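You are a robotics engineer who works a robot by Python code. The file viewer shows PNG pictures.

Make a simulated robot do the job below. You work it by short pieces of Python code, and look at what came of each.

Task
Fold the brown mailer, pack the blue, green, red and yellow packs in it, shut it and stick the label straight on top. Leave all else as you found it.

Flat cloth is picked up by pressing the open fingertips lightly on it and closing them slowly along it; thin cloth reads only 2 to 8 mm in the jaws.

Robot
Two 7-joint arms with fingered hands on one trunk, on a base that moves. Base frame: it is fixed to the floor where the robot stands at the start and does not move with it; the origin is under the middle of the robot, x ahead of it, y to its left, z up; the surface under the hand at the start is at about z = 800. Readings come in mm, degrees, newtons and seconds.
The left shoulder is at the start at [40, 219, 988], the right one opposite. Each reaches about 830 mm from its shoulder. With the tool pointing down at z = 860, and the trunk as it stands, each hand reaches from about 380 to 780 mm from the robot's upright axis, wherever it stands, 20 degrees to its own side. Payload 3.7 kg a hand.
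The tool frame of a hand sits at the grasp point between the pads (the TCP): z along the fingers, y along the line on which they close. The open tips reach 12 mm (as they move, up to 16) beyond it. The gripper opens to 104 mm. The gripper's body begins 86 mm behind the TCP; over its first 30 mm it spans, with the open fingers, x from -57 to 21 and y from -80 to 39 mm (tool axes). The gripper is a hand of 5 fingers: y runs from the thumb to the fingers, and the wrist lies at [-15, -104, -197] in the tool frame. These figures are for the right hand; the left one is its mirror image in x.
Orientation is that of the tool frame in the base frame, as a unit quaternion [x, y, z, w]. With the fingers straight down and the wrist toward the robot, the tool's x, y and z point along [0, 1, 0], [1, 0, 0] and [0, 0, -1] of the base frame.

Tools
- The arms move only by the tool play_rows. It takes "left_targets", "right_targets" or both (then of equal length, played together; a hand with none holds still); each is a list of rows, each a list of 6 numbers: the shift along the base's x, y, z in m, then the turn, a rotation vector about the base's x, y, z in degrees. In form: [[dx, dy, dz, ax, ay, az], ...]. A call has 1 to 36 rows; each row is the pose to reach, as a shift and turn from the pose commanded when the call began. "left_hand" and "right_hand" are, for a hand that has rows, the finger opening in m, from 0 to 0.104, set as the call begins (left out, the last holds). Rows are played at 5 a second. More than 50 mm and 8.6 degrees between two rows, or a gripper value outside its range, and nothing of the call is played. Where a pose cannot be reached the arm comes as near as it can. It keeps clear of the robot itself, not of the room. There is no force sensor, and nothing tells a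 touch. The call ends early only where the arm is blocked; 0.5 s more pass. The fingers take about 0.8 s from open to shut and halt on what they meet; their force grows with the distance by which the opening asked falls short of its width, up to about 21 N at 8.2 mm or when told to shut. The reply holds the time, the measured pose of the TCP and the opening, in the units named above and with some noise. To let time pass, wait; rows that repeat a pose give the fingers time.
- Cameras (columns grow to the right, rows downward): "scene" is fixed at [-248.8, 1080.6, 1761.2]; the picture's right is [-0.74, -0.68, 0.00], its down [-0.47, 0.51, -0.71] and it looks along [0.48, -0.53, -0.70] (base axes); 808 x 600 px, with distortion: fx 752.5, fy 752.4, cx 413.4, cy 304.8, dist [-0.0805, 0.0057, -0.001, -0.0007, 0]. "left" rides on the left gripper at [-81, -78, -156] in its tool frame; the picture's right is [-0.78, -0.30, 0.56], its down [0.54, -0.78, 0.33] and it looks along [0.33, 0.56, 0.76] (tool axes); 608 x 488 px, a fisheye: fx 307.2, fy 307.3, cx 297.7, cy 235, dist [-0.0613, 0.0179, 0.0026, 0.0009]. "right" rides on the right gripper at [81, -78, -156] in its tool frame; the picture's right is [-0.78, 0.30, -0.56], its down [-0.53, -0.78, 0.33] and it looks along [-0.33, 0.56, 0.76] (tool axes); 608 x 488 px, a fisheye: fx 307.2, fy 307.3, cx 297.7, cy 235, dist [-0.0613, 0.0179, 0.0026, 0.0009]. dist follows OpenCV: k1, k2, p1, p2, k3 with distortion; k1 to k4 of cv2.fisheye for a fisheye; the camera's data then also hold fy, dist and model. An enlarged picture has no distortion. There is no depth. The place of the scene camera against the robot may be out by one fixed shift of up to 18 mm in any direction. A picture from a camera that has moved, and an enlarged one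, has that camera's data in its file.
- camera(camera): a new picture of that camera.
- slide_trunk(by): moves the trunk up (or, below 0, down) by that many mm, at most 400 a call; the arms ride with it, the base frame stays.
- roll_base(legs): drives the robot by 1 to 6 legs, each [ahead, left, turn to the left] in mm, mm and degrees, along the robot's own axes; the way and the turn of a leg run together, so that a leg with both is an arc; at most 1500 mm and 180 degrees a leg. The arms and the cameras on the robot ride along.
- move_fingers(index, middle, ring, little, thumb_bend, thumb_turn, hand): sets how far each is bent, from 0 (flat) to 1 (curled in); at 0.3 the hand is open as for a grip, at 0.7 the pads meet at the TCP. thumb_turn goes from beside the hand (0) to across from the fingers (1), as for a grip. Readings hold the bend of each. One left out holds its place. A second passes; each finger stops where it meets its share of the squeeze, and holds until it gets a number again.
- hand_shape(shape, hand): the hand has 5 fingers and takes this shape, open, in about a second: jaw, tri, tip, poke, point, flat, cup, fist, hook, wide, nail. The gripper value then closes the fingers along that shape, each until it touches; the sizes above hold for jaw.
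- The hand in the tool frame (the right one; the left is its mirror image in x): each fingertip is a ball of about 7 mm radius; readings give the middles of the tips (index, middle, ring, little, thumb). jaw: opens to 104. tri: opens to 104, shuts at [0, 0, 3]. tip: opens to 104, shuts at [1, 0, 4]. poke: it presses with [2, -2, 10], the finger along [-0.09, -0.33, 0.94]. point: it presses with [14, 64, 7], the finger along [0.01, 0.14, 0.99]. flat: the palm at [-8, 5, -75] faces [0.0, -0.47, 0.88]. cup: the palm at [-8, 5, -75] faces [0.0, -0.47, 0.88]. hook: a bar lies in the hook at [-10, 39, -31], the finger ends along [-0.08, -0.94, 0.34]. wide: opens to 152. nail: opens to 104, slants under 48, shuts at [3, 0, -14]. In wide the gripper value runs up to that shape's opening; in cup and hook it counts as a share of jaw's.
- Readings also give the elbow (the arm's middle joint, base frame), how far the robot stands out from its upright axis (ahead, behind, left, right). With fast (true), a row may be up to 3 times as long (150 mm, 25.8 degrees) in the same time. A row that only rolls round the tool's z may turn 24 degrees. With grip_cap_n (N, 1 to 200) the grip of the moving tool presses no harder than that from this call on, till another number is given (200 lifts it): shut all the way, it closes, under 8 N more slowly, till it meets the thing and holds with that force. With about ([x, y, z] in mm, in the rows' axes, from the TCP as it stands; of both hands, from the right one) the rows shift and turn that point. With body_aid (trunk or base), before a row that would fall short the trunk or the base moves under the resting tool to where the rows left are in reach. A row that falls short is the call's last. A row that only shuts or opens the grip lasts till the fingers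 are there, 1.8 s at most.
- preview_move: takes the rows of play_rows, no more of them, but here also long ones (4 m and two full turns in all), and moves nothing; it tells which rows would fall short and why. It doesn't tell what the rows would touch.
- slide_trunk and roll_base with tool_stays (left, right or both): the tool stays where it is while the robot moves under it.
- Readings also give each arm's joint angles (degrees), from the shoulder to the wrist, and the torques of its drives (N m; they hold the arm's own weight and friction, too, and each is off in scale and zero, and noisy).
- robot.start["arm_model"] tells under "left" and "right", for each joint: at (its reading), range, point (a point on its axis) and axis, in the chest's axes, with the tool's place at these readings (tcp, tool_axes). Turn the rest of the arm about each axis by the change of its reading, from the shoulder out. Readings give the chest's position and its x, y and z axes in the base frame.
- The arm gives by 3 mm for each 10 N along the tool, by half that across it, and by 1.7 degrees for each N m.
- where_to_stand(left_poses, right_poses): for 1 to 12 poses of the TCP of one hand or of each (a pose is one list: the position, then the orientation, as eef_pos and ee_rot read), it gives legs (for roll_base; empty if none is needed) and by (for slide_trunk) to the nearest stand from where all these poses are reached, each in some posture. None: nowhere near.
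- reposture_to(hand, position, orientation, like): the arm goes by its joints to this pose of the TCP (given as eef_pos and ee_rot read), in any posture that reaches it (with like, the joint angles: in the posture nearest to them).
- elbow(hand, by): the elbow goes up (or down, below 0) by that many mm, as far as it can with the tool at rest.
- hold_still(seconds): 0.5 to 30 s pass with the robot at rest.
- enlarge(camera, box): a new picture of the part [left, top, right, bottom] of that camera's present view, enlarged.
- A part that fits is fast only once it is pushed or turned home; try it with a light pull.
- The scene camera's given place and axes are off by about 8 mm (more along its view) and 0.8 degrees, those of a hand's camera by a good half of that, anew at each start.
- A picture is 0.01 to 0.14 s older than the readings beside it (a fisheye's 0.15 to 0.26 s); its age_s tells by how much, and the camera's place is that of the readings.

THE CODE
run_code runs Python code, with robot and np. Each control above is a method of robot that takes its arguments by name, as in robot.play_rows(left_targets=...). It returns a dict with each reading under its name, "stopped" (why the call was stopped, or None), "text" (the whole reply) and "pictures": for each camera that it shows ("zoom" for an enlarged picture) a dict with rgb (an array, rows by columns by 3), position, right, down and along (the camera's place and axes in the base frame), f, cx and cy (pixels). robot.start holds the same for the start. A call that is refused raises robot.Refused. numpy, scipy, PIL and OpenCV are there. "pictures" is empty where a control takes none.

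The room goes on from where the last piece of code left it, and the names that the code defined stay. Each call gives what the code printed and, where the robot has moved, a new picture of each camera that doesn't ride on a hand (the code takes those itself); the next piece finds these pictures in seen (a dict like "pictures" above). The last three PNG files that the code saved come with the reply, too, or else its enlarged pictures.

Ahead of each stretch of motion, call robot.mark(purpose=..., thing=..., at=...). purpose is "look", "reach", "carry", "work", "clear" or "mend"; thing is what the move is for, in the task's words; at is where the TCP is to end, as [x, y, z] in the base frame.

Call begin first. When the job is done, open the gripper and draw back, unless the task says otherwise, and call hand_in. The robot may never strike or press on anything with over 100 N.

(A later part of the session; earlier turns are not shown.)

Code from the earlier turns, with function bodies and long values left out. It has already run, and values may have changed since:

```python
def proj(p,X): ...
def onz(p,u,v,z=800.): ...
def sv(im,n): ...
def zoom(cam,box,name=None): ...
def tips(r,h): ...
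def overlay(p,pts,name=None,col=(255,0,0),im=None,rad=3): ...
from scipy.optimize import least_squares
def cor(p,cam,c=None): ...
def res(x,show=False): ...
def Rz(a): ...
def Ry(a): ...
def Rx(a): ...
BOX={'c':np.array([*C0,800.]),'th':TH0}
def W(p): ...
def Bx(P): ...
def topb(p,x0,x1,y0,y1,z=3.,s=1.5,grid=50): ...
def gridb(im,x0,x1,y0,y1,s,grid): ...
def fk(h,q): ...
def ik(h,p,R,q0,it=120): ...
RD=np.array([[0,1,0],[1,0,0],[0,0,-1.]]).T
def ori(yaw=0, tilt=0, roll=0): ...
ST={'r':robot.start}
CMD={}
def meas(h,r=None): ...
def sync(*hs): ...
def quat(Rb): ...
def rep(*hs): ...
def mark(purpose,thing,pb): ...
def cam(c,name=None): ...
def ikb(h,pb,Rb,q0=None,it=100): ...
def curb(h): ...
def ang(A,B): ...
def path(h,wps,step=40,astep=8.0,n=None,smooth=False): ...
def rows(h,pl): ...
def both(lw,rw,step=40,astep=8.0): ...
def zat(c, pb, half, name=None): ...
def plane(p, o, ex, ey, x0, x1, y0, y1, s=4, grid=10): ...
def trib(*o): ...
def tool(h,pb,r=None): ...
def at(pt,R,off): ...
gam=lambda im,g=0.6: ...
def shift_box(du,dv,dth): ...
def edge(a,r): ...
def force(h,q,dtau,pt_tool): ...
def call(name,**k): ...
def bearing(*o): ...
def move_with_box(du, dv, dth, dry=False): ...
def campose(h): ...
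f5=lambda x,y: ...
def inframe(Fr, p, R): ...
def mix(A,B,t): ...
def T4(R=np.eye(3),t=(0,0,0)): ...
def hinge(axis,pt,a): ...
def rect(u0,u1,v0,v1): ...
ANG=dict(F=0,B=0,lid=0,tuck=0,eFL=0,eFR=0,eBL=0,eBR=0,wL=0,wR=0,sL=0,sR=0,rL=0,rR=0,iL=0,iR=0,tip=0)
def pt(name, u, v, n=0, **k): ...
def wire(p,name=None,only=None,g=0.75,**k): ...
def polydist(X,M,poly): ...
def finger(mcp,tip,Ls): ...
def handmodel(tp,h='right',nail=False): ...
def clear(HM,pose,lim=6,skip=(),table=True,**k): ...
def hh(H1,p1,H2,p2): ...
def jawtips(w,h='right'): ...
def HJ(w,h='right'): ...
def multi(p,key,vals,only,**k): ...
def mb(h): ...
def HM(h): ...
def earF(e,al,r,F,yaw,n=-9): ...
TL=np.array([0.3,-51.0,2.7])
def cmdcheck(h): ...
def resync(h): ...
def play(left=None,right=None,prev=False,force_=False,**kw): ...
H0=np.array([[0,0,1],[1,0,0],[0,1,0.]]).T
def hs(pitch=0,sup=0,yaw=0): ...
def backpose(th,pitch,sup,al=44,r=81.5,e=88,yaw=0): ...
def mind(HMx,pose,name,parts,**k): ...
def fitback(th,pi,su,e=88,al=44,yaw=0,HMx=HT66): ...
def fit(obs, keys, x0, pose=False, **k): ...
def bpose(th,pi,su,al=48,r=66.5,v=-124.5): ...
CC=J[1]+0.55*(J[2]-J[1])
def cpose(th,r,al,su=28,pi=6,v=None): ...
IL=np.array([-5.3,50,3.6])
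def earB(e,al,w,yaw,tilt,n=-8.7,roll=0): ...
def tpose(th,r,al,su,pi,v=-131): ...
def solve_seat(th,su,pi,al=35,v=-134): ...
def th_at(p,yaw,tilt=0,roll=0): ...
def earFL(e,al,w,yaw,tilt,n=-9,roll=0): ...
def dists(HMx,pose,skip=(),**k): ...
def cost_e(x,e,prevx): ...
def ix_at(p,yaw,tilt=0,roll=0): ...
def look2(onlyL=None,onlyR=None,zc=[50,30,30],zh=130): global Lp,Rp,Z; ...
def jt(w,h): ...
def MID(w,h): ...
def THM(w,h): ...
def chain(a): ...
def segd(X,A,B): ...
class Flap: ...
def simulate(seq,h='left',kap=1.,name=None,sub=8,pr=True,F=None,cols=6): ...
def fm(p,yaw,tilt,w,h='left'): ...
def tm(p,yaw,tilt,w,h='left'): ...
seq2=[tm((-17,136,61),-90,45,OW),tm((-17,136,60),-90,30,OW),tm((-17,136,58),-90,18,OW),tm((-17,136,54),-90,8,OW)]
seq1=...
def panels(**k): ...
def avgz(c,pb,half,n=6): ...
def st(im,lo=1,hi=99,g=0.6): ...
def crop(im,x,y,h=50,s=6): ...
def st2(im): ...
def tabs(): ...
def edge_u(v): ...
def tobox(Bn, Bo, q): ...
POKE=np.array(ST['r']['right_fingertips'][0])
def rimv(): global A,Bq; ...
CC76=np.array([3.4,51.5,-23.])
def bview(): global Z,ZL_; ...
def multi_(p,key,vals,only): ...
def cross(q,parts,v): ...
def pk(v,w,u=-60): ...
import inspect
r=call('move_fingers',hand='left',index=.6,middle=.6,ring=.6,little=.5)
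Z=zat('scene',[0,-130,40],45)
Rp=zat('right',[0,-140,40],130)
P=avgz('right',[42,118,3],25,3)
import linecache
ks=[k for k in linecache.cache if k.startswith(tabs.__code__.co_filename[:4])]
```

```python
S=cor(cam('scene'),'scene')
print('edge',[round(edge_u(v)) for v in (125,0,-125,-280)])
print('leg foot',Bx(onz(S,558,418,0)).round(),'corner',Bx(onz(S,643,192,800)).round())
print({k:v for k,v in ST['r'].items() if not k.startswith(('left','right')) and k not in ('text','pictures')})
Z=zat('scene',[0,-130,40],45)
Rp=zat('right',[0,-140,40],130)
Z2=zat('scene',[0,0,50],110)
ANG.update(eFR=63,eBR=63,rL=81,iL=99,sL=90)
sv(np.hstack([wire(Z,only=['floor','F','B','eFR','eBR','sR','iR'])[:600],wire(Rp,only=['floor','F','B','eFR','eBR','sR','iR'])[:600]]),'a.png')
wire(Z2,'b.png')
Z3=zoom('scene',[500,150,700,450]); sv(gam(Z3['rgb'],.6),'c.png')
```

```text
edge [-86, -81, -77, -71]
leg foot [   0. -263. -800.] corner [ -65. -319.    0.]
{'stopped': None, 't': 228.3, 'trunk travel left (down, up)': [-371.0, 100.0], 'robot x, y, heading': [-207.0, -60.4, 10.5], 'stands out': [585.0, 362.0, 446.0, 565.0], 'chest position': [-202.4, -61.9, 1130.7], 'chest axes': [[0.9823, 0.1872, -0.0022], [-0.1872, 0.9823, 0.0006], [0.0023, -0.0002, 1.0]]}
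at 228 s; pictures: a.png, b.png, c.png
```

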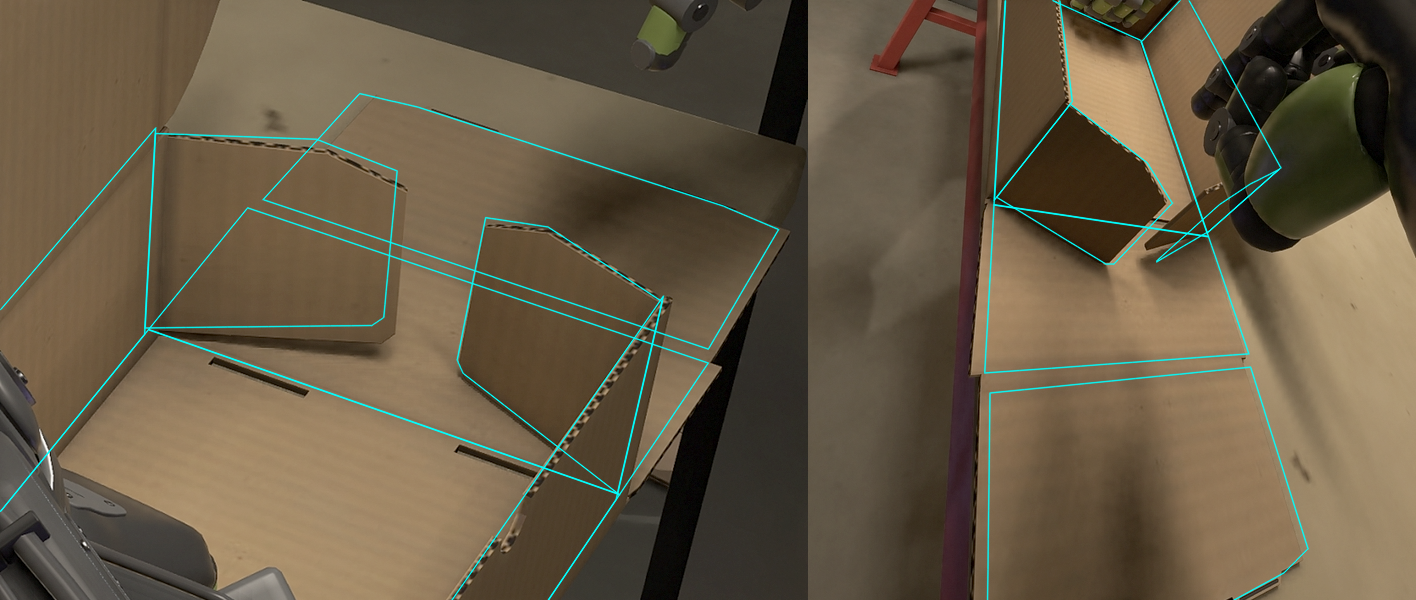

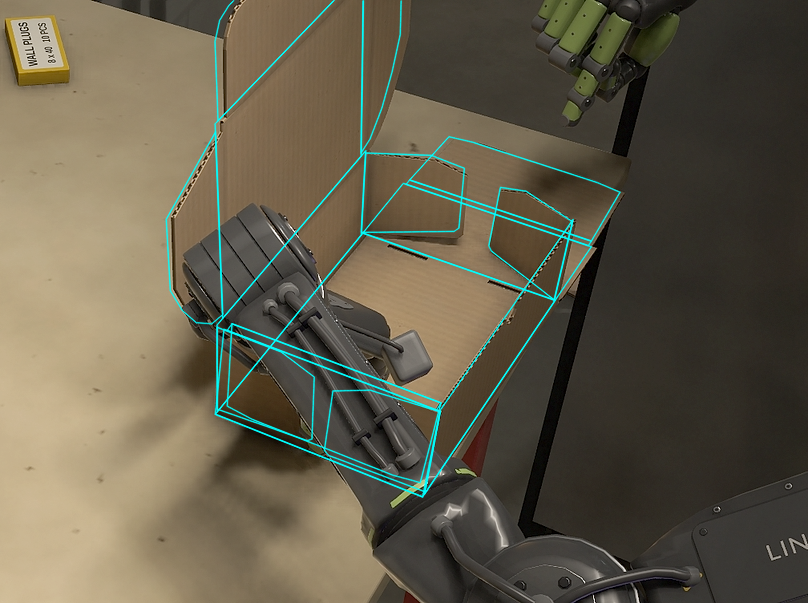

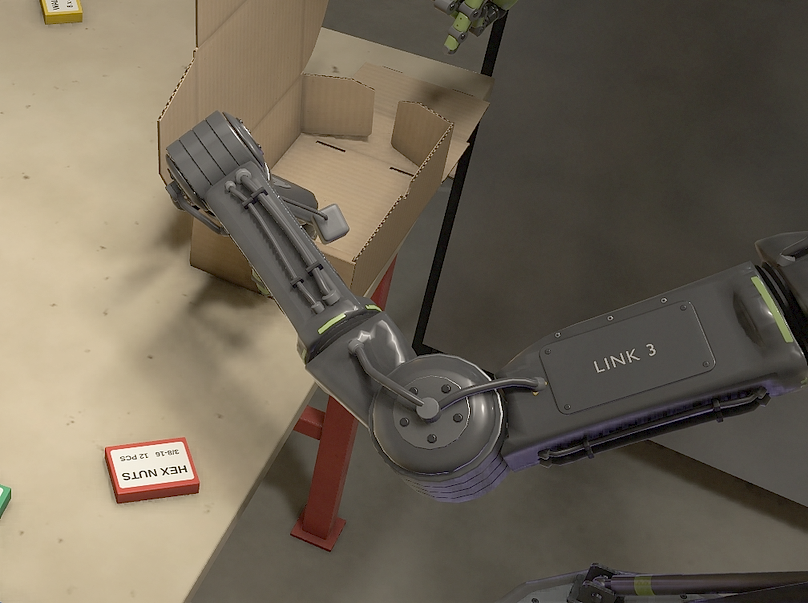

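```python
obs=[(Z,'eBR',140,-197.5,407,189),(Z,'eBR',85,-197.5,396,334),(Z,'eBR',152,-172,329,151),(Z,'B',157,-122.5,164,131),(Z,'floor',78,-121,160,335),
(Z,'eFR',-140,-197.5,486,227),(Z,'eFR',-85,-197.5,459,370),(Z,'eFR',-152,-172,552,231),(Z,'F',-157,-122.5,669,299),(Z,'iR',74,-285.5,377,96),(Z,'iR',-74,-285.5,788,232),(Z,'sR',-81,-204,721,367),
(Rp,'F',-157,-122.5,262,104),(Rp,'eFR',-140,-197.5,358,203),(Rp,'eFR',-85,-197.5,305,262),(Rp,'eBR',85,-197.5,338,245),(Rp,'sR',-81,-204,164,374),(Rp,'iR',74,-285.5,494,562),(Z2,'sL',81,125.5,218,413)]
x=fit(obs,['eFR','eBR','F','B'],[63,63,90,86],pose=True)
shift_box(*x[-3:]); ANG.update(eFR=x[0],eBR=x[1],F=x[2],B=x[3]); rep()
print('edge',[round(edge_u(v)) for v in (125,0,-125,-280)])
B0={'c':BOX['c'].copy(),'th':BOX['th']}
B1={'c':W([-8,0,0]),'th':1.0}
BOX.update(c=B1['c'].copy(),th=B1['th']); print('edge after',[round(edge_u(v)) for v in (125,0,-125,-210,-280)])
def mir(q):
    M=np.diag([1,-1,1.]); return (M@q[0],M@q[1]@np.diag([-1,1,1.]))+tuple(q[2:])
seq1R=[mir(q) for q in seq1]; seq2R=[mir(q) for q in seq2]
print(np.abs(seq1R[3][1]-fm((-51,-236,64),75,68,58,'right')[1]).max(),seq1R[3][0],fm((-51,-236,64),75,68,58,'right')[0])
q=[32,60,-42,113,48,-45,21]
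for p in [fm((-72,-314,3),69,63,58,'right'),fm((-68,-300,-38),72,68,58,'right')]+seq1R+seq2R:
    k=ikb('right',p[0],p[1],q); q=k[0]; print(p[0].round(),k)
for yaw in (0,10):
  for v in (-185,-70):
    print(yaw,v,ikb('right',np.array([0,v,45.]),ori(yaw,0)))
BOX.update(c=B0['c'].copy(),th=B0['th'])
```

```text
{'eFR': np.float64(65.5), 'eBR': np.float64(71.1), 'F': np.float64(91.8), 'B': np.float64(84.4), 'du': np.float64(-2.3), 'dv': np.float64(-1.4), 'dth': np.float64(-0.5)} [ 0.3 -0.5 -0.   0.3 -0.8 -0.4  0.5 -1.4 -0.4  0.9 -0.3 -0.8  0.4 -0.6
 -0.9  0.2 -0.  -0.9 -0.9 -0.6  1.7  0.1  1.4 -0.  -0.5 -1.5  1.2 -0.6
 -3.   0.2 -1.   0.2 -1.2  1.   1.1 -3.  -1.5 -0.8 -0.2 -0.1 -0.1]
{'c': array([294.90760654,  30.46234085, 800.        ]), 'th': np.float64(10.047159650662799)}
t 228.3 stopped None
left [ -5.3 128.8  23.3]  err [ 1.6  2.9 -1.2] [ 0.1  0.1 -0.2] w 14.7 fingers bend [0.6, 0.6, 0.6, 0.5, 0.69, 1.0]
   tips [[-13.4, 107.8, 21.9], [1.1, 105.1, 23.1], [19.0, 104.4, 24.1], [33.4, 89.3, 35.0], [-2.8, 135.4, 20.6]]
   q [54.6, 30.6, -49.6, 77.0, 88.9, -84.0, -63.6] tau [16.85, 1.01, 5.81, 3.69, 0.7, 0.45, 0.04] elbow [-237.  367.  181.]
right [ -46.4 -168.3  135.1]  err [-0.1  0.7  0.1] [-0.5 -0.1 -0. ] w 0.0 poke bend [0.71, 0.93, 0.95, 0.96, 1.0, 1.0]
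   tips [[-48.3, -165.0, 133.0], [-46.4, -201.6, 169.7], [-34.6, -213.0, 174.9], [-24.6, -221.3, 179.8], [-60.2, -192.5, 166.0]]
   q [117.4, 59.6, -147.6, 103.2, 28.3, 38.9, 52.0] tau [12.0, -3.21, 5.12, -0.66, 0.45, 0.68, -0.01] elbow [-305. -487.  394.]
edge [-85, -79, -73, -66]
edge after [-98, -72, -46, -29, -14]
0.0 [ -66.075467   -249.76167243   32.11980761] [ -66.075467   -249.76167243   32.11980761]
[ -89. -329.  -27.] (array([ 13.,  69., -65.,  74.,  22.,  77.,  30.]), np.float64(0.0), np.float64(0.0), 38, array([-329., -571.,  204.]))
[ -84. -313.  -70.] (array([ 11.,  53., -54.,  55.,  10.,  87.,  37.]), np.float64(0.0), np.float64(0.0), 28, array([-324., -525.,  134.]))
[ -76. -275.  -68.] (array([ 10.,  51., -49.,  61.,   6.,  81.,  37.]), np.float64(0.0), np.float64(0.0), 34, array([-328., -518.,  124.]))
[ -75. -273.  -32.] (array([  6.,  56., -45.,  71.,   7.,  75.,  39.]), np.float64(0.0), np.float64(0.0), 40, array([-338., -539.,  145.]))
[ -72. -264.    1.] (array([  6.,  60., -43.,  79.,   8.,  70.,  41.]), np.float64(0.0), np.float64(0.0), 45, array([-340., -552.,  162.]))
[ -66. -250.   32.] (array([  7.,  62., -42.,  85.,   8.,  67.,  44.]), np.float64(0.0), np.float64(0.0), 48, array([-334., -558.,  174.]))
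[ -60. -226.   59.] (array([ 11.,  63., -42.,  90.,   6.,  62.,  48.]), np.float64(0.0), np.float64(0.0), 53, array([-326., -557.,  179.]))
[ -52. -197.   79.] (array([ 16.,  61., -44.,  91.,   3.,  59.,  53.]), np.float64(0.0), np.float64(0.0), 53, array([-311., -549.,  174.]))
[ -44. -167.   91.] (array([ 22.,  57., -46.,  91.,  -1.,  57.,  57.]), np.float64(0.0), np.float64(0.0), 53, array([-292., -535.,  165.]))
[ -36. -141.   97.] (array([ 28.,  55., -50.,  90.,  -5.,  55.,  62.]), np.float64(0.0), np.float64(0.0), 54, array([-271., -521.,  163.]))
[ -17. -120.   94.] (array([ 38.,  52., -56.,  87., -12.,  53.,  71.]), np.float64(0.0), np.float64(0.0), 57, array([-240., -507.,  174.]))
[ -17. -112.   89.] (array([ 50.,  55., -66.,  93., -25.,  45.,  85.]), np.float64(0.0), np.float64(0.0), 51, array([-221., -513.,  210.]))
[ -17. -105.   81.] (array([ 65.,  55., -80.,  97., -41.,  39., 105.]), np.float64(0.0), np.float64(0.0), 47, array([-196., -508.,  249.]))
[ -17. -102.   72.] (array([ 76.,  52., -90.,  99., -56.,  39., 123.]), np.float64(0.0), np.float64(0.0), 45, array([-174., -494.,  279.]))
[ -17. -100.   62.] (array([ 81.,  48., -94.,  99., -68.,  43., 136.]), np.float64(0.0), np.float64(0.0), 36, array([-157., -474.,  293.]))
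0 -185 (array([ 72.,  50., -87., 121.,  38., -82.,  84.]), np.float64(0.0), np.float64(0.0), 23, array([-171., -485.,  264.]))
0 -70 (array([ 78.,  28., -93., 110.,  40., -87.,  94.]), np.float64(0.0), np.float64(0.0), 28, array([-115., -377.,  271.]))
10 -185 (array([ 70.,  53., -84., 121.,  39., -74.,  73.]), np.float64(0.0), np.float64(0.0), 23, array([-183., -499.,  262.]))
10 -70 (array([ 75.,  32., -90., 111.,  39., -82.,  83.]), np.float64(0.0), np.float64(0.0), 33, array([-123., -395.,  259.]))
at 228 s; pictures: none, as the robot has not moved
```

```python
def earang(Hm,pose,key,lo=60,hi=181):
    # the least ear angle above which the hand is clear
    last=None
    for e in np.arange(lo,hi,1.):
        d=dists(Hm,pose,**{key:e})[key]
        if d.min()<0: last=(e+1,Hm[0][d.argmin()])
    return last
print('open here',clear(HJ(104),mb('right'),lim=20))
for w,v in ((50,-185),(50,-150),(50,-120),(50,-95),(50,-78),(70,-72),(90,-69),(100,-68),(104,-68)):
    for u,wz in ((2,47),):
        q=(np.array([u,v,wz],float),ori(0,0)); Hm=HJ(w)
        print(w,v,earang(Hm,q,'eFR'),earang(Hm,q,'eBR'),clear(Hm,q,lim=12,skip=('eFR','eBR')),hh(Hm,q,HM('left'),mb('left')))
```

```text
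open here []
50 -185 None None [] cam-idx1 196
50 -150 (np.float64(70.0), np.str_('th3')) (np.float64(76.0), np.str_('idx3')) [] cam-palm 166
50 -120 (np.float64(112.0), np.str_('th2')) (np.float64(119.0), np.str_('idx2')) [] cam-palm 142
50 -95 (np.float64(140.0), np.str_('th2')) (np.float64(143.0), np.str_('idx2')) [] cam-palm 123
50 -78 (np.float64(151.0), np.str_('th2')) (np.float64(152.0), np.str_('idx2')) [] cam-palm 111
70 -72 (np.float64(159.0), np.str_('th2')) (np.float64(159.0), np.str_('idx2')) [] cam-palm 107
90 -69 (np.float64(165.0), np.str_('th2')) (np.float64(165.0), np.str_('idx2')) [] cam-palm 106
100 -68 (np.float64(167.0), np.str_('th3')) (np.float64(168.0), np.str_('idx2')) [] cam-palm 105
104 -68 (np.float64(169.0), np.str_('th3')) (np.float64(169.0), np.str_('idx2')) ['F-th3 11'] cam-palm 105
at 228 s; pictures: none, as the robot has not moved
```

```python
B0={'c':BOX['c'].copy(),'th':BOX['th']}; B1={'c':W([-6,0,0]),'th':0.0}
Lrel=curb('left'); Lrel=(Lrel[0]+[0,1.0,0],Lrel[1])
la=[Lrel]*4; N=8
for t in np.arange(1,N+1)/N:
    s=t*t*(3-2*t); Bt={'c':B0['c']+(B1['c']-B0['c'])*s,'th':B0['th']+(B1['th']-B0['th'])*s}
    la.append(tobox(Bt,B0,Lrel))
qe=tobox(B1,B0,(np.array([0,-190,108.]),ori(3,2)))
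ra=path('right',[qe],n=12)
play(left=la,right=ra,prev=True)
mark('reach','brown mailer: right ears',qe[0])
r=call('hand_shape',shape='jaw',hand='right')
robot.mark(purpose='work',thing='brown mailer: turn it so the right flap overhangs',at=[round(float(a),1) for a in W(la[-1][0])])
r=play(left=la,right=ra,lh=0,rh=50)
BOX.update(c=B1['c'].copy(),th=B1['th']); rep()
Z=zat('scene',[0,-130,40],45); Z2=zat('scene',[0,0,50],110); Rp=zat('right',[0,-100,30],200)
sv(np.hstack([wire(Z,only=['floor','F','B','eFR','eBR','sR','iR'])[:600],wire(Rp,only=['floor','F','B','eFR','eBR','sR','iR'])[:600]]),'a.png')
wire(Z2,'b.png')
```

```text
every row is in reach
left fingertips at the last pose, as now bent (base frame): [[276.0, 137.0, 822.0], [289.0, 134.0, 824.0], [307.0, 134.0, 824.0], [322.0, 119.0, 836.0], [285.0, 165.0, 822.0]]
right fingertips at the last pose, as now bent (base frame): [[290.0, -158.0, 904.0], [284.0, -170.0, 954.0], [282.0, -186.0, 962.0], [281.0, -198.0, 969.0], [284.0, -155.0, 948.0]]
t 232.8 stopped None
left [ 10.1 128.8  24.7]  err [0.8 2.7 0.2] [ 0.2 -0.1  0.2] w 7.7 jaw bend [0.63, 0.65, 0.68, 0.68, 0.71, 1.0]
   tips [[0.7, 114.9, 20.7], [17.3, 113.8, 19.8], [33.3, 110.1, 25.7], [47.5, 105.6, 36.9], [10.8, 132.6, 22.8]]
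   q [59.0, 25.6, -51.0, 65.9, 90.6, -90.0, -76.3] tau [18.15, 0.74, 5.53, 3.59, 0.72, 0.13, 0.0] elbow [-215.  342.  189.]
right [ -38.8 -185.2  108.8]  err [0.3 1.9 0.8] [-0.3  0.3  0.3] w 50.4 jaw bend [0.51, 0.51, 0.51, 0.51, 0.5, 1.0]
   tips [[-5.8, -183.0, 105.9], [-8.1, -200.1, 105.8], [-9.1, -215.2, 109.7], [-9.6, -232.4, 121.6], [-71.1, -181.9, 104.7]]
   q [109.4, 49.2, -119.3, 125.4, 50.9, -69.4, 94.5] tau [13.08, -1.2, 3.87, -1.67, -0.72, 0.07, -0.04] elbow [-252. -446.  396.]
t 232.8 stopped None
left [ -6.6 129.7  24.7]  err [0.3 2.8 0.2] [ 0.2 -0.   0.2] w 7.7 jaw bend [0.63, 0.65, 0.68, 0.68, 0.71, 1.0]
   tips [[-13.5, 114.3, 20.7], [3.1, 116.1, 19.8], [19.5, 115.2, 25.7], [34.3, 113.3, 36.9], [-6.6, 133.5, 22.8]]
   q [59.0, 25.6, -51.0, 65.9, 90.6, -90.0, -76.3] tau [18.15, 0.74, 5.53, 3.59, 0.72, 0.13, 0.0] elbow [-265.  301.  189.]
right [   0.  -188.1  108.8]  err [0.  1.9 0.8] [-0.3  0.3  0.3] w 50.4 jaw bend [0.51, 0.51, 0.51, 0.51, 0.5, 1.0]
   tips [[32.1, -180.2, 105.9], [32.8, -197.4, 105.8], [34.5, -212.5, 109.7], [37.0, -229.5, 121.6], [-32.4, -190.5, 104.7]]
   q [109.4, 49.2, -119.3, 125.4, 50.9, -69.4, 94.5] tau [13.08, -1.2, 3.87, -1.67, -0.72, 0.07, -0.04] elbow [-165. -482.  396.]
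at 233 s; pictures: scene, a.png, b.png
```

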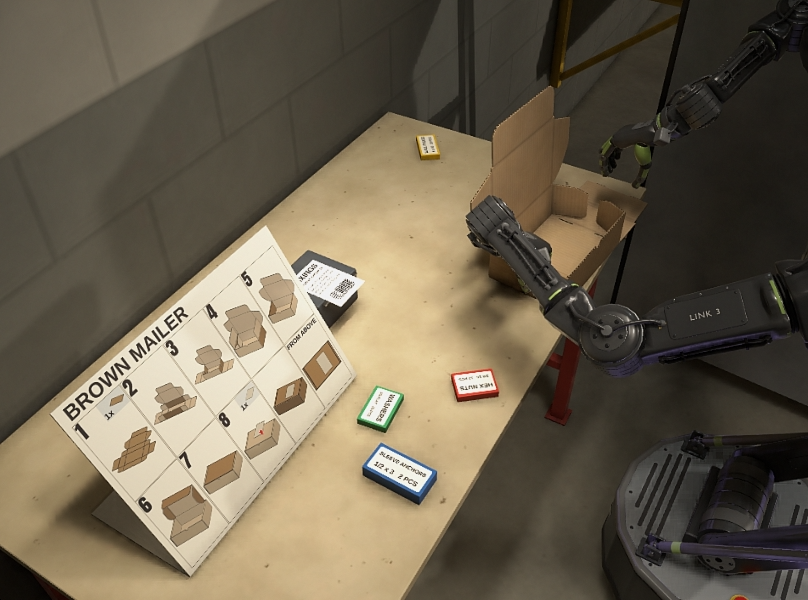

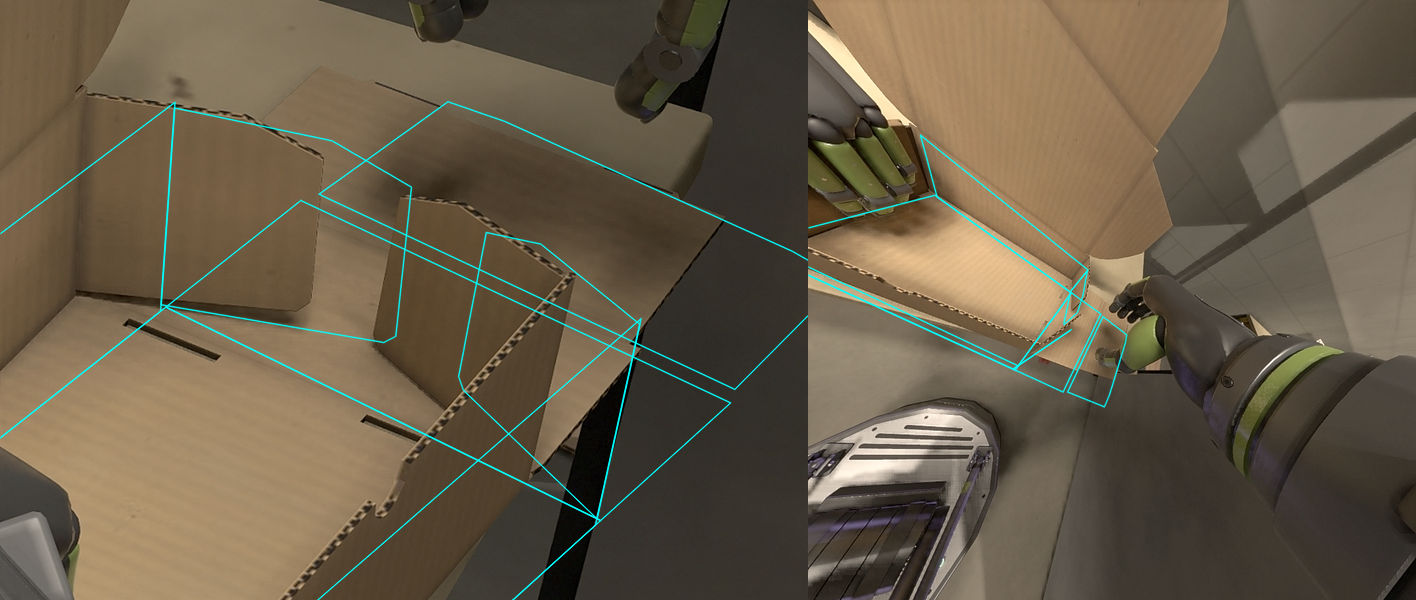

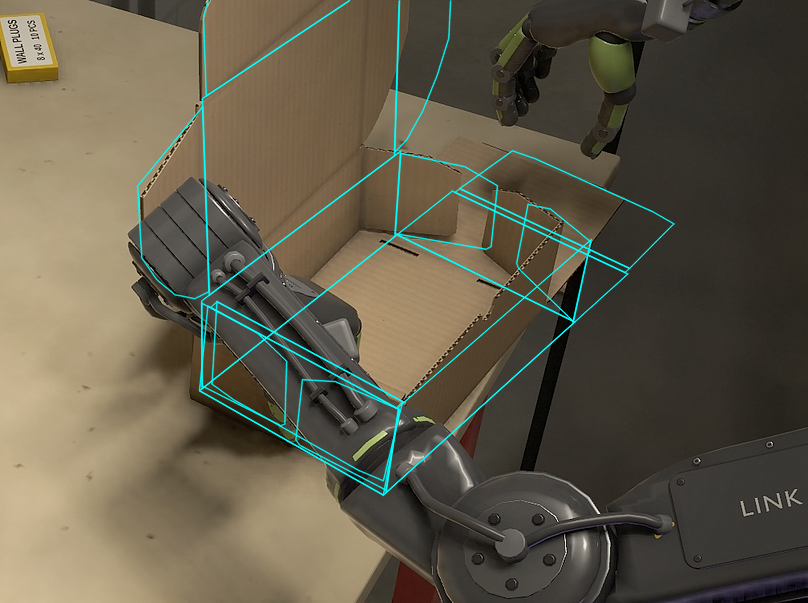

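```python
def fit2(obs,keys,x0,prior=0.02,**k):
    def f(x):
        a={**k,**dict(zip(keys,x))}; o=[]
        for p,n,u,v,px,py in obs:
            X=Rz(x[-1])@pt(n,u,v,0,**a)+[x[-3],x[-2],0]; Xw=W(X)
            o+=list((proj(p,Xw)-[px,py])*np.linalg.norm(Xw-p['position'])/p['f'])
        return o+[x[-3]*prior,x[-2]*prior,x[-1]*prior]
    s=least_squares(f,list(x0)+[0,0,0],loss='soft_l1'); print({a:float(b) for a,b in zip(list(keys)+['du','dv','dth'],s.x.round(1))},np.round(f(s.x),1)); return s.x
obs=[(Z,'eBR',140,-197.5,324,157),(Z,'eBR',85,-197.5,311,303),(Z,'eBR',152,-172,247,115),(Z,'B',157,-122.5,82,90),(Z,'floor',78,-121,76,293),
(Z,'eFR',-140,-197.5,402,198),(Z,'eFR',-85,-197.5,373,341),(Z,'eFR',-152,-172,466,205),(Z,'F',-157,-122.5,572,274),(Z,'iR',74,-285.5,320,68),(Z,'iR',-74,-285.5,724,220),(Z,'sR',-81,-204,645,350),(Z2,'sL',81,125.5,190,393)]
x=fit2(obs,['eFR','eBR','F','B'],[63,70,90,86])
shift_box(*x[-3:]); ANG.update(eFR=x[0],eBR=x[1],F=x[2],B=x[3]); rep()
print('edge',[round(edge_u(v)) for v in (125,0,-125,-210,-280)])
tabs()
```

```text
{'eFR': 65.6, 'eBR': 70.3, 'F': 91.3, 'B': 84.7, 'du': 13.1, 'dv': 2.2, 'dth': 6.1} [ 0.3 -0.3  0.1  0.2 -0.9  0.1  0.9 -1.  -0.2  1.6 -0.3 -0.7  0.5 -0.7
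 -1.5  0.   0.3  0.1  0.  -0.5  1.4 -0.  -0.3  0.1 -0.4  2.7  0.3  0.
  0.1]
{'c': array([302.06344188,  31.65516206, 800.        ]), 'th': np.float64(6.107883724517562)}
t 232.8 stopped None
left [ -6.  128.8  24.7]  err [0.6 2.7 0.2] [ 0.2 -0.   0.2] w 7.7 jaw bend [0.63, 0.65, 0.68, 0.68, 0.71, 1.0]
   tips [[-14.4, 114.3, 20.7], [2.2, 114.3, 19.8], [18.4, 111.7, 25.7], [32.9, 108.2, 36.9], [-5.6, 132.6, 22.8]]
   q [59.0, 25.6, -51.0, 65.9, 90.6, -90.0, -76.3] tau [18.15, 0.74, 5.53, 3.59, 0.72, 0.13, 0.0] elbow [-245.  326.  189.]
right [ -33.2 -187.9  108.8]  err [0.2 1.9 0.8] [-0.3  0.3  0.3] w 50.4 jaw bend [0.51, 0.51, 0.51, 0.51, 0.5, 1.0]
   tips [[-0.5, -183.4, 105.9], [-1.6, -200.7, 105.8], [-1.6, -215.8, 109.7], [-0.9, -232.9, 121.6], [-65.7, -186.8, 104.7]]
   q [109.4, 49.2, -119.3, 125.4, 50.9, -69.4, 94.5] tau [13.08, -1.2, 3.87, -1.67, -0.72, 0.07, -0.04] elbow [-228. -463.  396.]
edge [-101, -87, -72, -62, -54]
at 233 s; pictures: a.png
```

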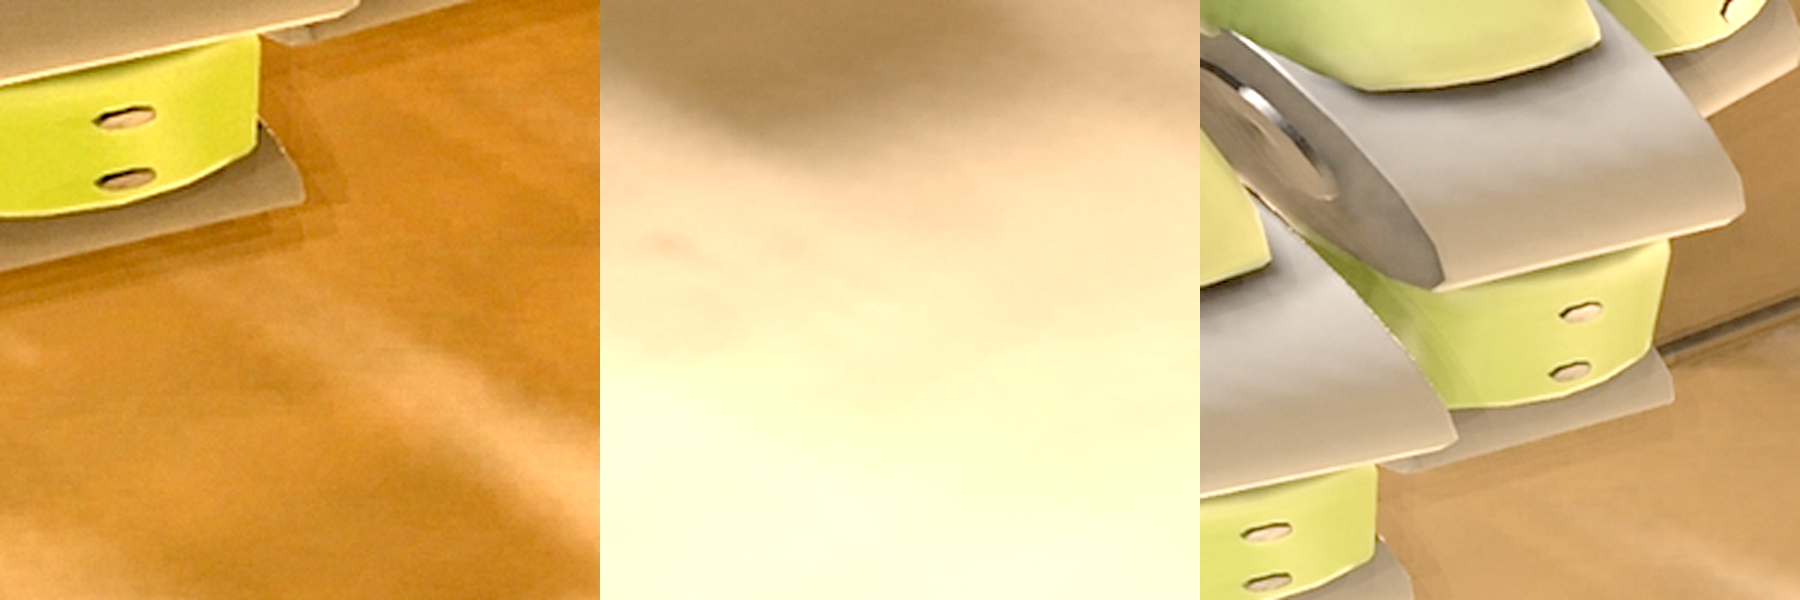

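```python
ra=path('right',[((-8,-186,75),ori(0,0)),((1,-178,50),ori(0,0)),((2,-150,47),ori(0,0)),((2,-115,47),ori(0,0)),((2,-82,47),ori(0,0))],step=24,smooth=True)
for q in ra[:6]: print(q[0].round(),clear(HJ(50),q,lim=8))
rb=[(np.array([2,v,47.]),ori(0,0)) for v in (-75,-70,-67,-66,-66)]
B0={'c':BOX['c'].copy(),'th':BOX['th']}; piv=np.array([-6,122,0.]); dth=-6.5
def Bturn(s): return {'c':W(piv)-Rz(B0['th']+dth*s)@piv,'th':B0['th']+dth*s}
Lrel=curb('left'); ss=[.15,.45,.75,.95,1]
lc=[tobox(Bturn(s),B0,Lrel) for s in ss]; rc=[tobox(Bturn(s),B0,rb[-1]) for s in ss]
play(left=[Lrel]*(len(ra)+len(rb))+lc,right=ra+rb+rc,prev=True)
mark('work','brown mailer: right ears',rb[-1][0])
r=play(right=ra,quiet=True)
r=play(right=rb,rh=104); print(r['right_fingertips'])
ANG.update(eFR=169,eBR=169)
Z=zat('scene',[0,-90,40],55)
wire(Z,'a.png',only=['floor','F','B','eFR','eBR','sR','iR'])
```

```text
[ -19. -189.   92.] []
[  -8. -186.   75.] []
[  -0. -181.   54.] []
[   2. -167.   48.] []
[   2. -144.   47.] ['eFR-th2 -7', 'eFR-th3 -9', 'eBR-idx1 -5', 'eBR-idx2 -9', 'eBR-idx3 -8', 'eBR-mid1 8', 'eBR-mid2 7', 'eBR-mid3 6']
[   2. -123.   47.] ['eFR-th2 5', 'eFR-th3 6', 'eBR-mid1 -4', 'eBR-mid2 -7', 'eBR-mid3 -5', 'eBR-ring1 6', 'eBR-ring2 4', 'eBR-ring3 2']
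every row is in reach
left fingertips at the last pose, as now bent (base frame): [[275.0, 144.0, 820.0], [291.0, 143.0, 820.0], [308.0, 141.0, 825.0], [323.0, 137.0, 836.0], [283.0, 162.0, 822.0]]
right fingertips at the last pose, as now bent (base frame): [[322.0, -30.0, 842.0], [322.0, -47.0, 842.0], [323.0, -63.0, 846.0], [325.0, -79.0, 858.0], [257.0, -36.0, 843.0]]
t 237.0 stopped None
right [  1.  -67.8  45.9]  err [-1.  -1.8 -1.1] [-0.1  0.4  0.4] w 92.3 jaw bend [0.33, 0.31, 0.3, 0.32, 0.38, 0.98]
   tips [[54.5, -61.1, 41.0], [58.4, -77.6, 41.7], [61.6, -94.6, 44.0], [57.2, -109.3, 63.5], [-54.2, -68.4, 44.3]]
   q [97.2, 24.8, -115.9, 105.4, 50.3, -67.3, 99.7] tau [15.95, 0.33, 5.14, -0.74, -0.67, -0.08, -0.01] elbow [-156. -350.  362.]
[[6.4, 53.6, 4.5], [-10.1, 57.3, 3.8], [-27.1, 60.4, 1.5], [-41.8, 55.8, -18.0], [-0.2, -55.2, 2.0]]
at 237 s; pictures: scene, a.png
```

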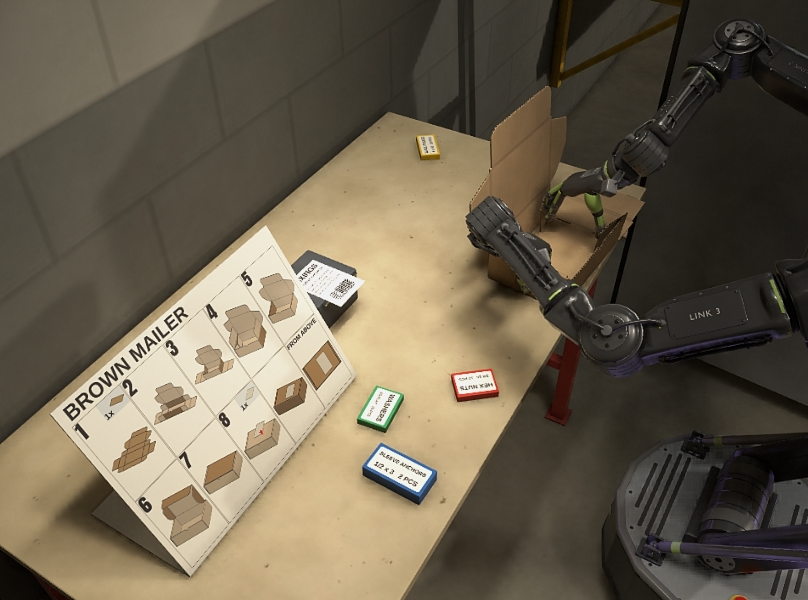

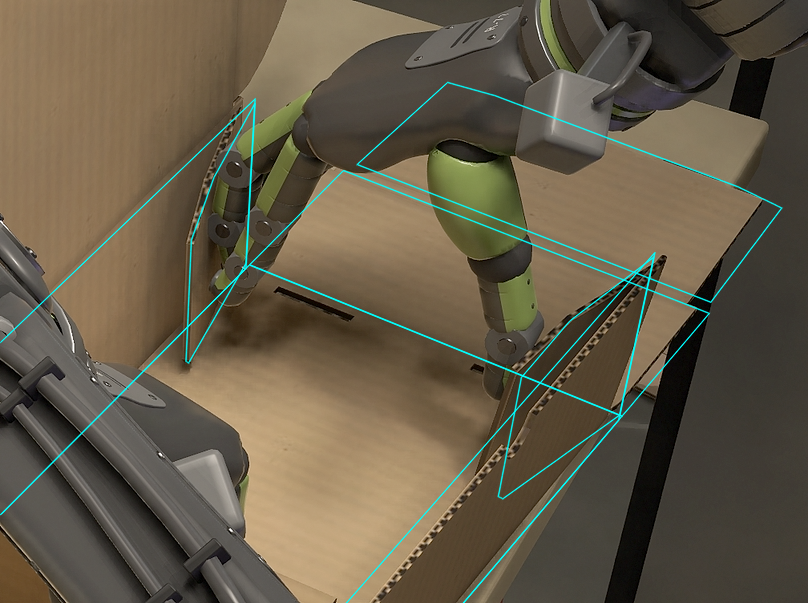

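```python
dth=-7.0
lc=[tobox(Bturn(s),B0,Lrel) for s in ss]; rc=[tobox(Bturn(s),B0,(rb[-1][0]+[-3*s,2*s,0],rb[-1][1])) for s in ss]
robot.mark(purpose='work',thing='brown mailer: turn it so the right flap overhangs',at=[round(float(a),1) for a in W(rc[-1][0])])
r=play(left=lc,right=rc); print(r['right_fingertips'])
B1=Bturn(1); BOX.update(c=B1['c'].copy(),th=B1['th']); rep()
Z=zat('scene',[0,-90,40],55); Z2=zat('scene',[0,0,50],110); Rp=zat('right',[0,60,30],150)
ANG.update(F=85,eFR=165,eBR=165)
sv(np.hstack([wire(Z,only=['floor','F','B','sR','iR'])[:600],wire(Rp,only=['floor','F','B','sL'])[:600]]),'a.png')
wire(Z2,'b.png',only=['floor','F','B','sR','iR','sL'])
```

```text
t 239.4 stopped None
left [ -5.7 129.   24.1]  err [ 0.5  2.8 -0.4] [0.  0.  0.2] w 7.5 jaw bend [0.64, 0.66, 0.69, 0.68, 0.71, 1.0]
   tips [[-17.0, 116.0, 19.9], [0.6, 112.6, 21.7], [17.0, 111.6, 25.3], [30.5, 103.8, 36.4], [-3.8, 134.3, 21.9]]
   q [60.7, 23.3, -52.1, 61.2, 91.2, -93.8, -83.9] tau [19.06, 0.55, 5.42, 3.79, 0.98, -0.03, 0.04] elbow [-235.  316.  199.]
right [-24.6 -64.6  45.2]  err [-0.9 -1.4 -1.8] [0.1 0.4 0.2] w 92.5 jaw bend [0.32, 0.3, 0.3, 0.31, 0.38, 0.97]
   tips [[29.4, -64.5, 40.3], [32.2, -82.2, 41.2], [32.2, -98.6, 43.2], [25.9, -113.6, 64.5], [-78.0, -57.7, 43.7]]
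   q [96.9, 22.8, -115.5, 109.4, 50.6, -75.2, 109.8] tau [15.67, 0.52, 4.26, -0.95, -0.71, -0.14, 0.05] elbow [-150. -334.  364.]
[[6.4, 53.6, 4.5], [-10.8, 58.5, 3.6], [-27.1, 60.4, 1.5], [-42.7, 55.8, -19.8], [0.6, -53.9, 1.9]]
t 239.4 stopped None
left [ -6.5 129.   24.1]  err [ 0.1  2.9 -0.4] [0.  0.  0.2] w 7.5 jaw bend [0.64, 0.66, 0.69, 0.68, 0.71, 1.0]
   tips [[-16.2, 114.7, 19.9], [1.7, 113.5, 21.7], [18.1, 114.4, 25.3], [32.4, 108.4, 36.4], [-5.3, 134.4, 21.9]]
   q [60.7, 23.3, -52.1, 61.2, 91.2, -93.8, -83.9] tau [19.06, 0.55, 5.42, 3.79, 0.98, -0.03, 0.04] elbow [-257.  286.  199.]
right [ -1.7 -65.5  45.2]  err [-0.7 -1.5 -1.8] [0.1 0.4 0.2] w 92.5 jaw bend [0.32, 0.3, 0.3, 0.31, 0.38, 0.97]
   tips [[51.8, -58.8, 40.3], [56.8, -76.0, 41.2], [58.8, -92.3, 43.2], [54.4, -108.0, 64.5], [-55.6, -65.1, 43.7]]
   q [96.9, 22.8, -115.5, 109.4, 50.6, -75.2, 109.8] tau [15.67, 0.52, 4.26, -0.95, -0.71, -0.14, 0.05] elbow [ -93. -348.  364.]
at 240 s; pictures: scene, a.png, b.png
```

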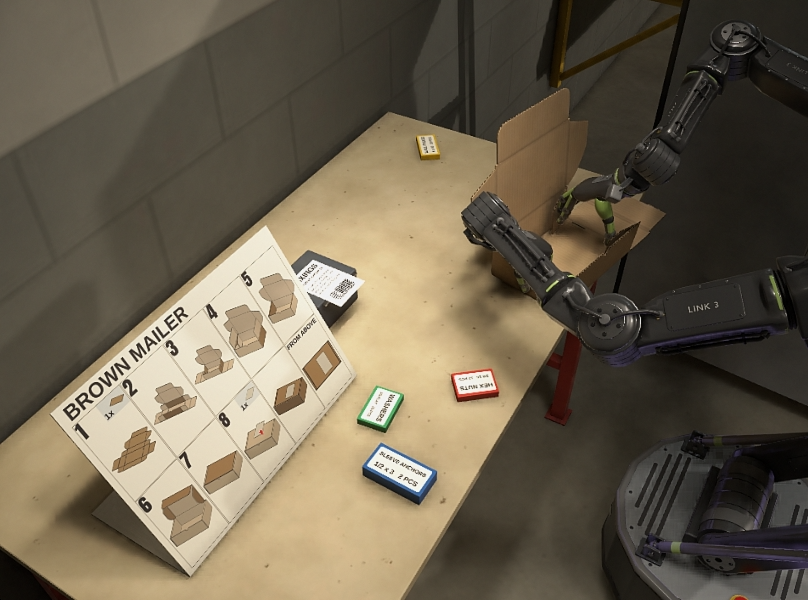

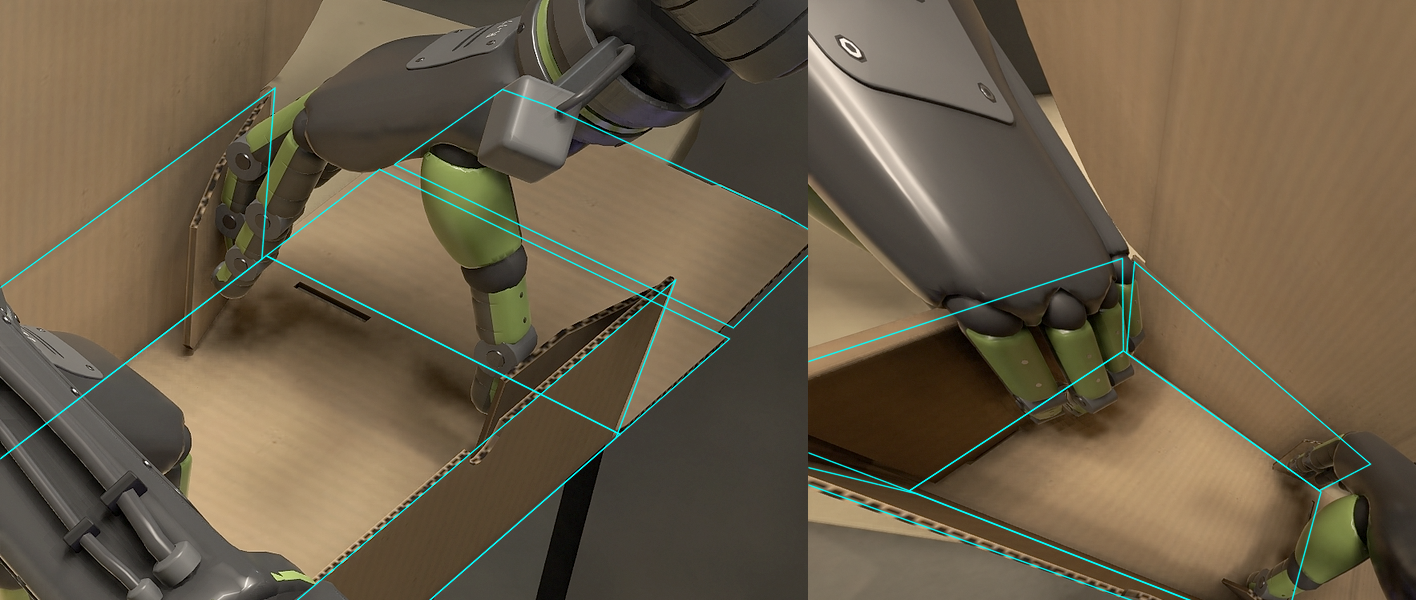

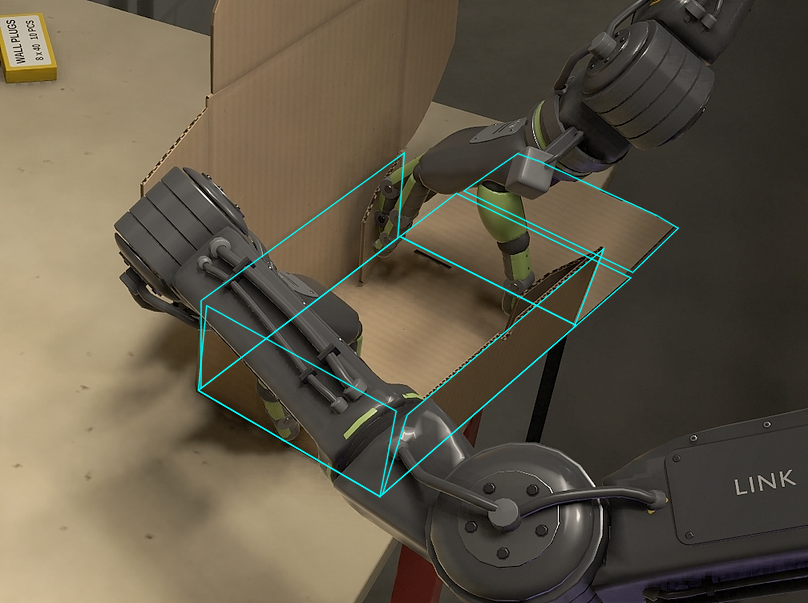

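```python
obs=[(Z,'eBR',140,-197.5,192,226),(Z,'eBR',85,-197.5,187,349),(Z,'B',157,-122.5,272,86),
(Z,'eFR',-140,-197.5,512,377),(Z,'eFR',-152,-172,566,327),(Z,'F',-157,-122.5,673,279),(Z,'sR',-81,-204,729,338),(Z,'floor',-80,-124,620,434),(Z2,'iR',-74,-285.5,678,229),(Z2,'sL',81,125.5,197,392)]
x=fit2(obs,['eFR','eBR','F','B'],[163,163,86,86])
print('edge',[round(edge_u(v)) for v in (125,0,-125,-210,-280)])
P=avgz('right',[-42,118,3],25,3); P2=avgz('right',[-60,120,78],25,2); sv(np.hstack([st2(P['rgb']),st(P2['rgb'],g=.7)]),'c.png')
```

```text
{'eFR': 163.9, 'eBR': 167.4, 'F': 85.7, 'B': 84.0, 'du': -1.1, 'dv': 0.2, 'dth': 0.4} [ 0.3 -0.3 -0.2 -0.4 -0.2  0.7 -2.9  0.3  0.3  1.3  0.4 -0.4  1.2  0.4
 -0.2  0.8 -1.  -1.8  0.5 -0.9 -0.   0.   0. ]
edge [-104, -73, -43, -23, -6]
at 242 s; pictures: c.png
```

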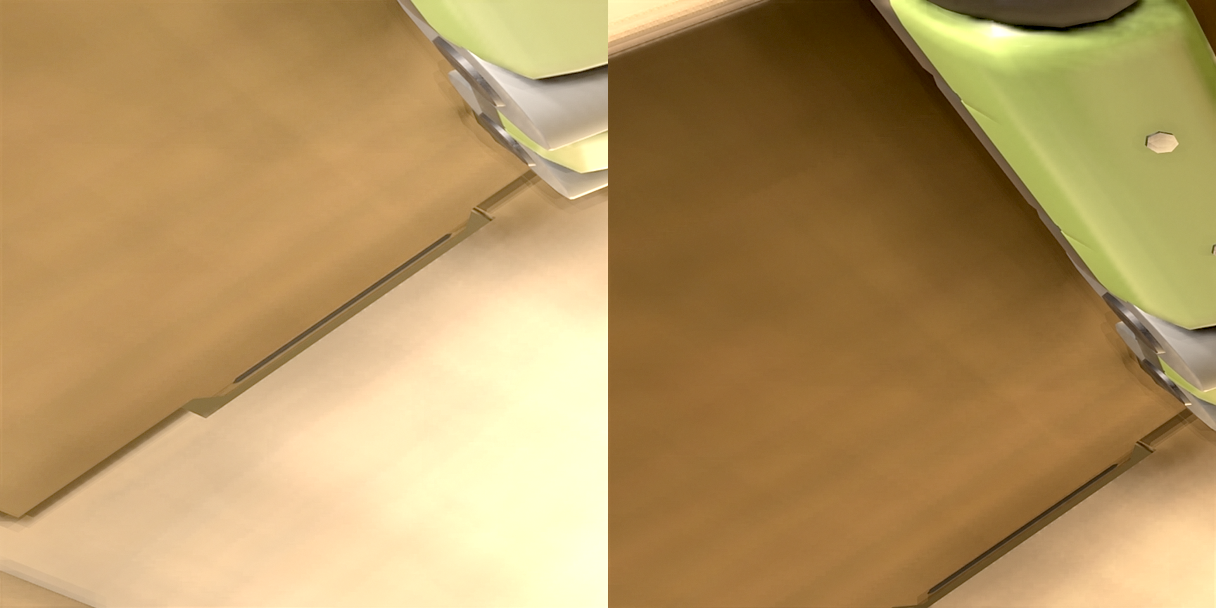

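```python
shift_box(*x[-3:]); ANG.update(F=85.7,B=84.3,eFR=86,eBR=87)
ra=[(np.array([0,v,w],float),ori(y,t)) for v,w,y,t in ((-68,47,0,0),(-72,47,0,0),(-80,47,0,0),(-94,47,0,0),(-112,48,0,0),(-132,49,0,0),(-154,52,1,1),(-180,58,5,4))]
sv_=CMD['right']; CMD['right']=(W(ra[-1][0]),Rz(BOX['th'])@ra[-1][1])
rw=[((-22,-225,72),ori(25,18)),((-64,-292,62),ori(58,46)),fm((-72,-316,3),69,63,58,'right')[:2],fm((-68,-302,-38),72,68,58,'right')[:2],fm((-60,-262,-40),72,68,58,'right')[:2]]
r2=path('right',rw,smooth=True); CMD['right']=sv_
HR58=HJ(58,'right')
for q in r2: print(q[0].round(),clear(HR58,q,lim=12))
HL34=HJ(34,'left')
p0,R0=curb('left')
lw=[(p0+[0,0,2],R0),((p0[0],p0[1],45),R0),((p0[0]-2,p0[1]-2,88),ori(-92,0)),((-25,105,112),ori(-72,0)),((-70,55,112),ori(-22,0)),((-83,45,96),ori(-6.5,0)),((-83,45,66),ori(-6.5,0))]
l2=[(p0,R0)]*2+path('left',lw,smooth=True)
for q in l2: print(q[0].round(),clear(HL34,q,lim=7))
print(len(l2),len(r2))
play(left=[(p0,R0)]*len(ra)+l2,right=ra+r2,prev=True)
```

```text
{'c': array([286.13351443,  30.48639244, 800.        ]), 'th': np.float64(-0.4547512578456144)}
[  -6. -193.   64.] []
[ -12. -207.   69.] []
[ -19. -219.   72.] []
[ -25. -231.   72.] []
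[ -32. -242.   71.] []
[ -38. -253.   70.] []
[ -45. -263.   69.] []
[ -52. -273.   67.] []
[ -59. -285.   64.] []
[ -67. -297.   58.] []
[ -79. -314.   31.] []
[ -88. -328.   -9.] []
[ -88. -328.  -46.] []
[ -83. -311.  -70.] []
[ -76. -275.  -72.] ['iR-idx1 9', 'iR-idx2 10', 'iR-mid1 5', 'iR-mid2 6', 'iR-ring1 7', 'iR-ring2 7']
[ -5. 126.  24.] ['iL-idx3 6']
[ -5. 126.  24.] ['iL-idx3 6']
[ -5. 126.  59.] []
[ -6. 124.  86.] []
[-11. 120.  99.] []
[-18. 112. 109.] []
[-25. 104. 112.] []
[-32.  97. 112.] []
[-38.  90. 112.] []
[-45.  82. 112.] []
[-51.  75. 112.] []
[-58.  67. 112.] []
[-64.  61. 112.] []
[-70.  55. 112.] []
[-78.  49. 108.] []
[-83.  45.  98.] []
[-83.  45.  66.] []
17 15
every row is in reach
left fingertips at the last pose, as now bent (base frame): [[219.0, 70.0, 862.0], [219.0, 88.0, 862.0], [217.0, 104.0, 867.0], [222.0, 119.0, 878.0], [199.0, 79.0, 864.0]]
right fingertips at the last pose, as now bent (base frame): [[210.0, -218.0, 778.0], [227.0, -223.0, 780.0], [241.0, -230.0, 783.0], [250.0, -254.0, 786.0], [201.0, -262.0, 676.0]]
at 244 s; pictures: scene
```

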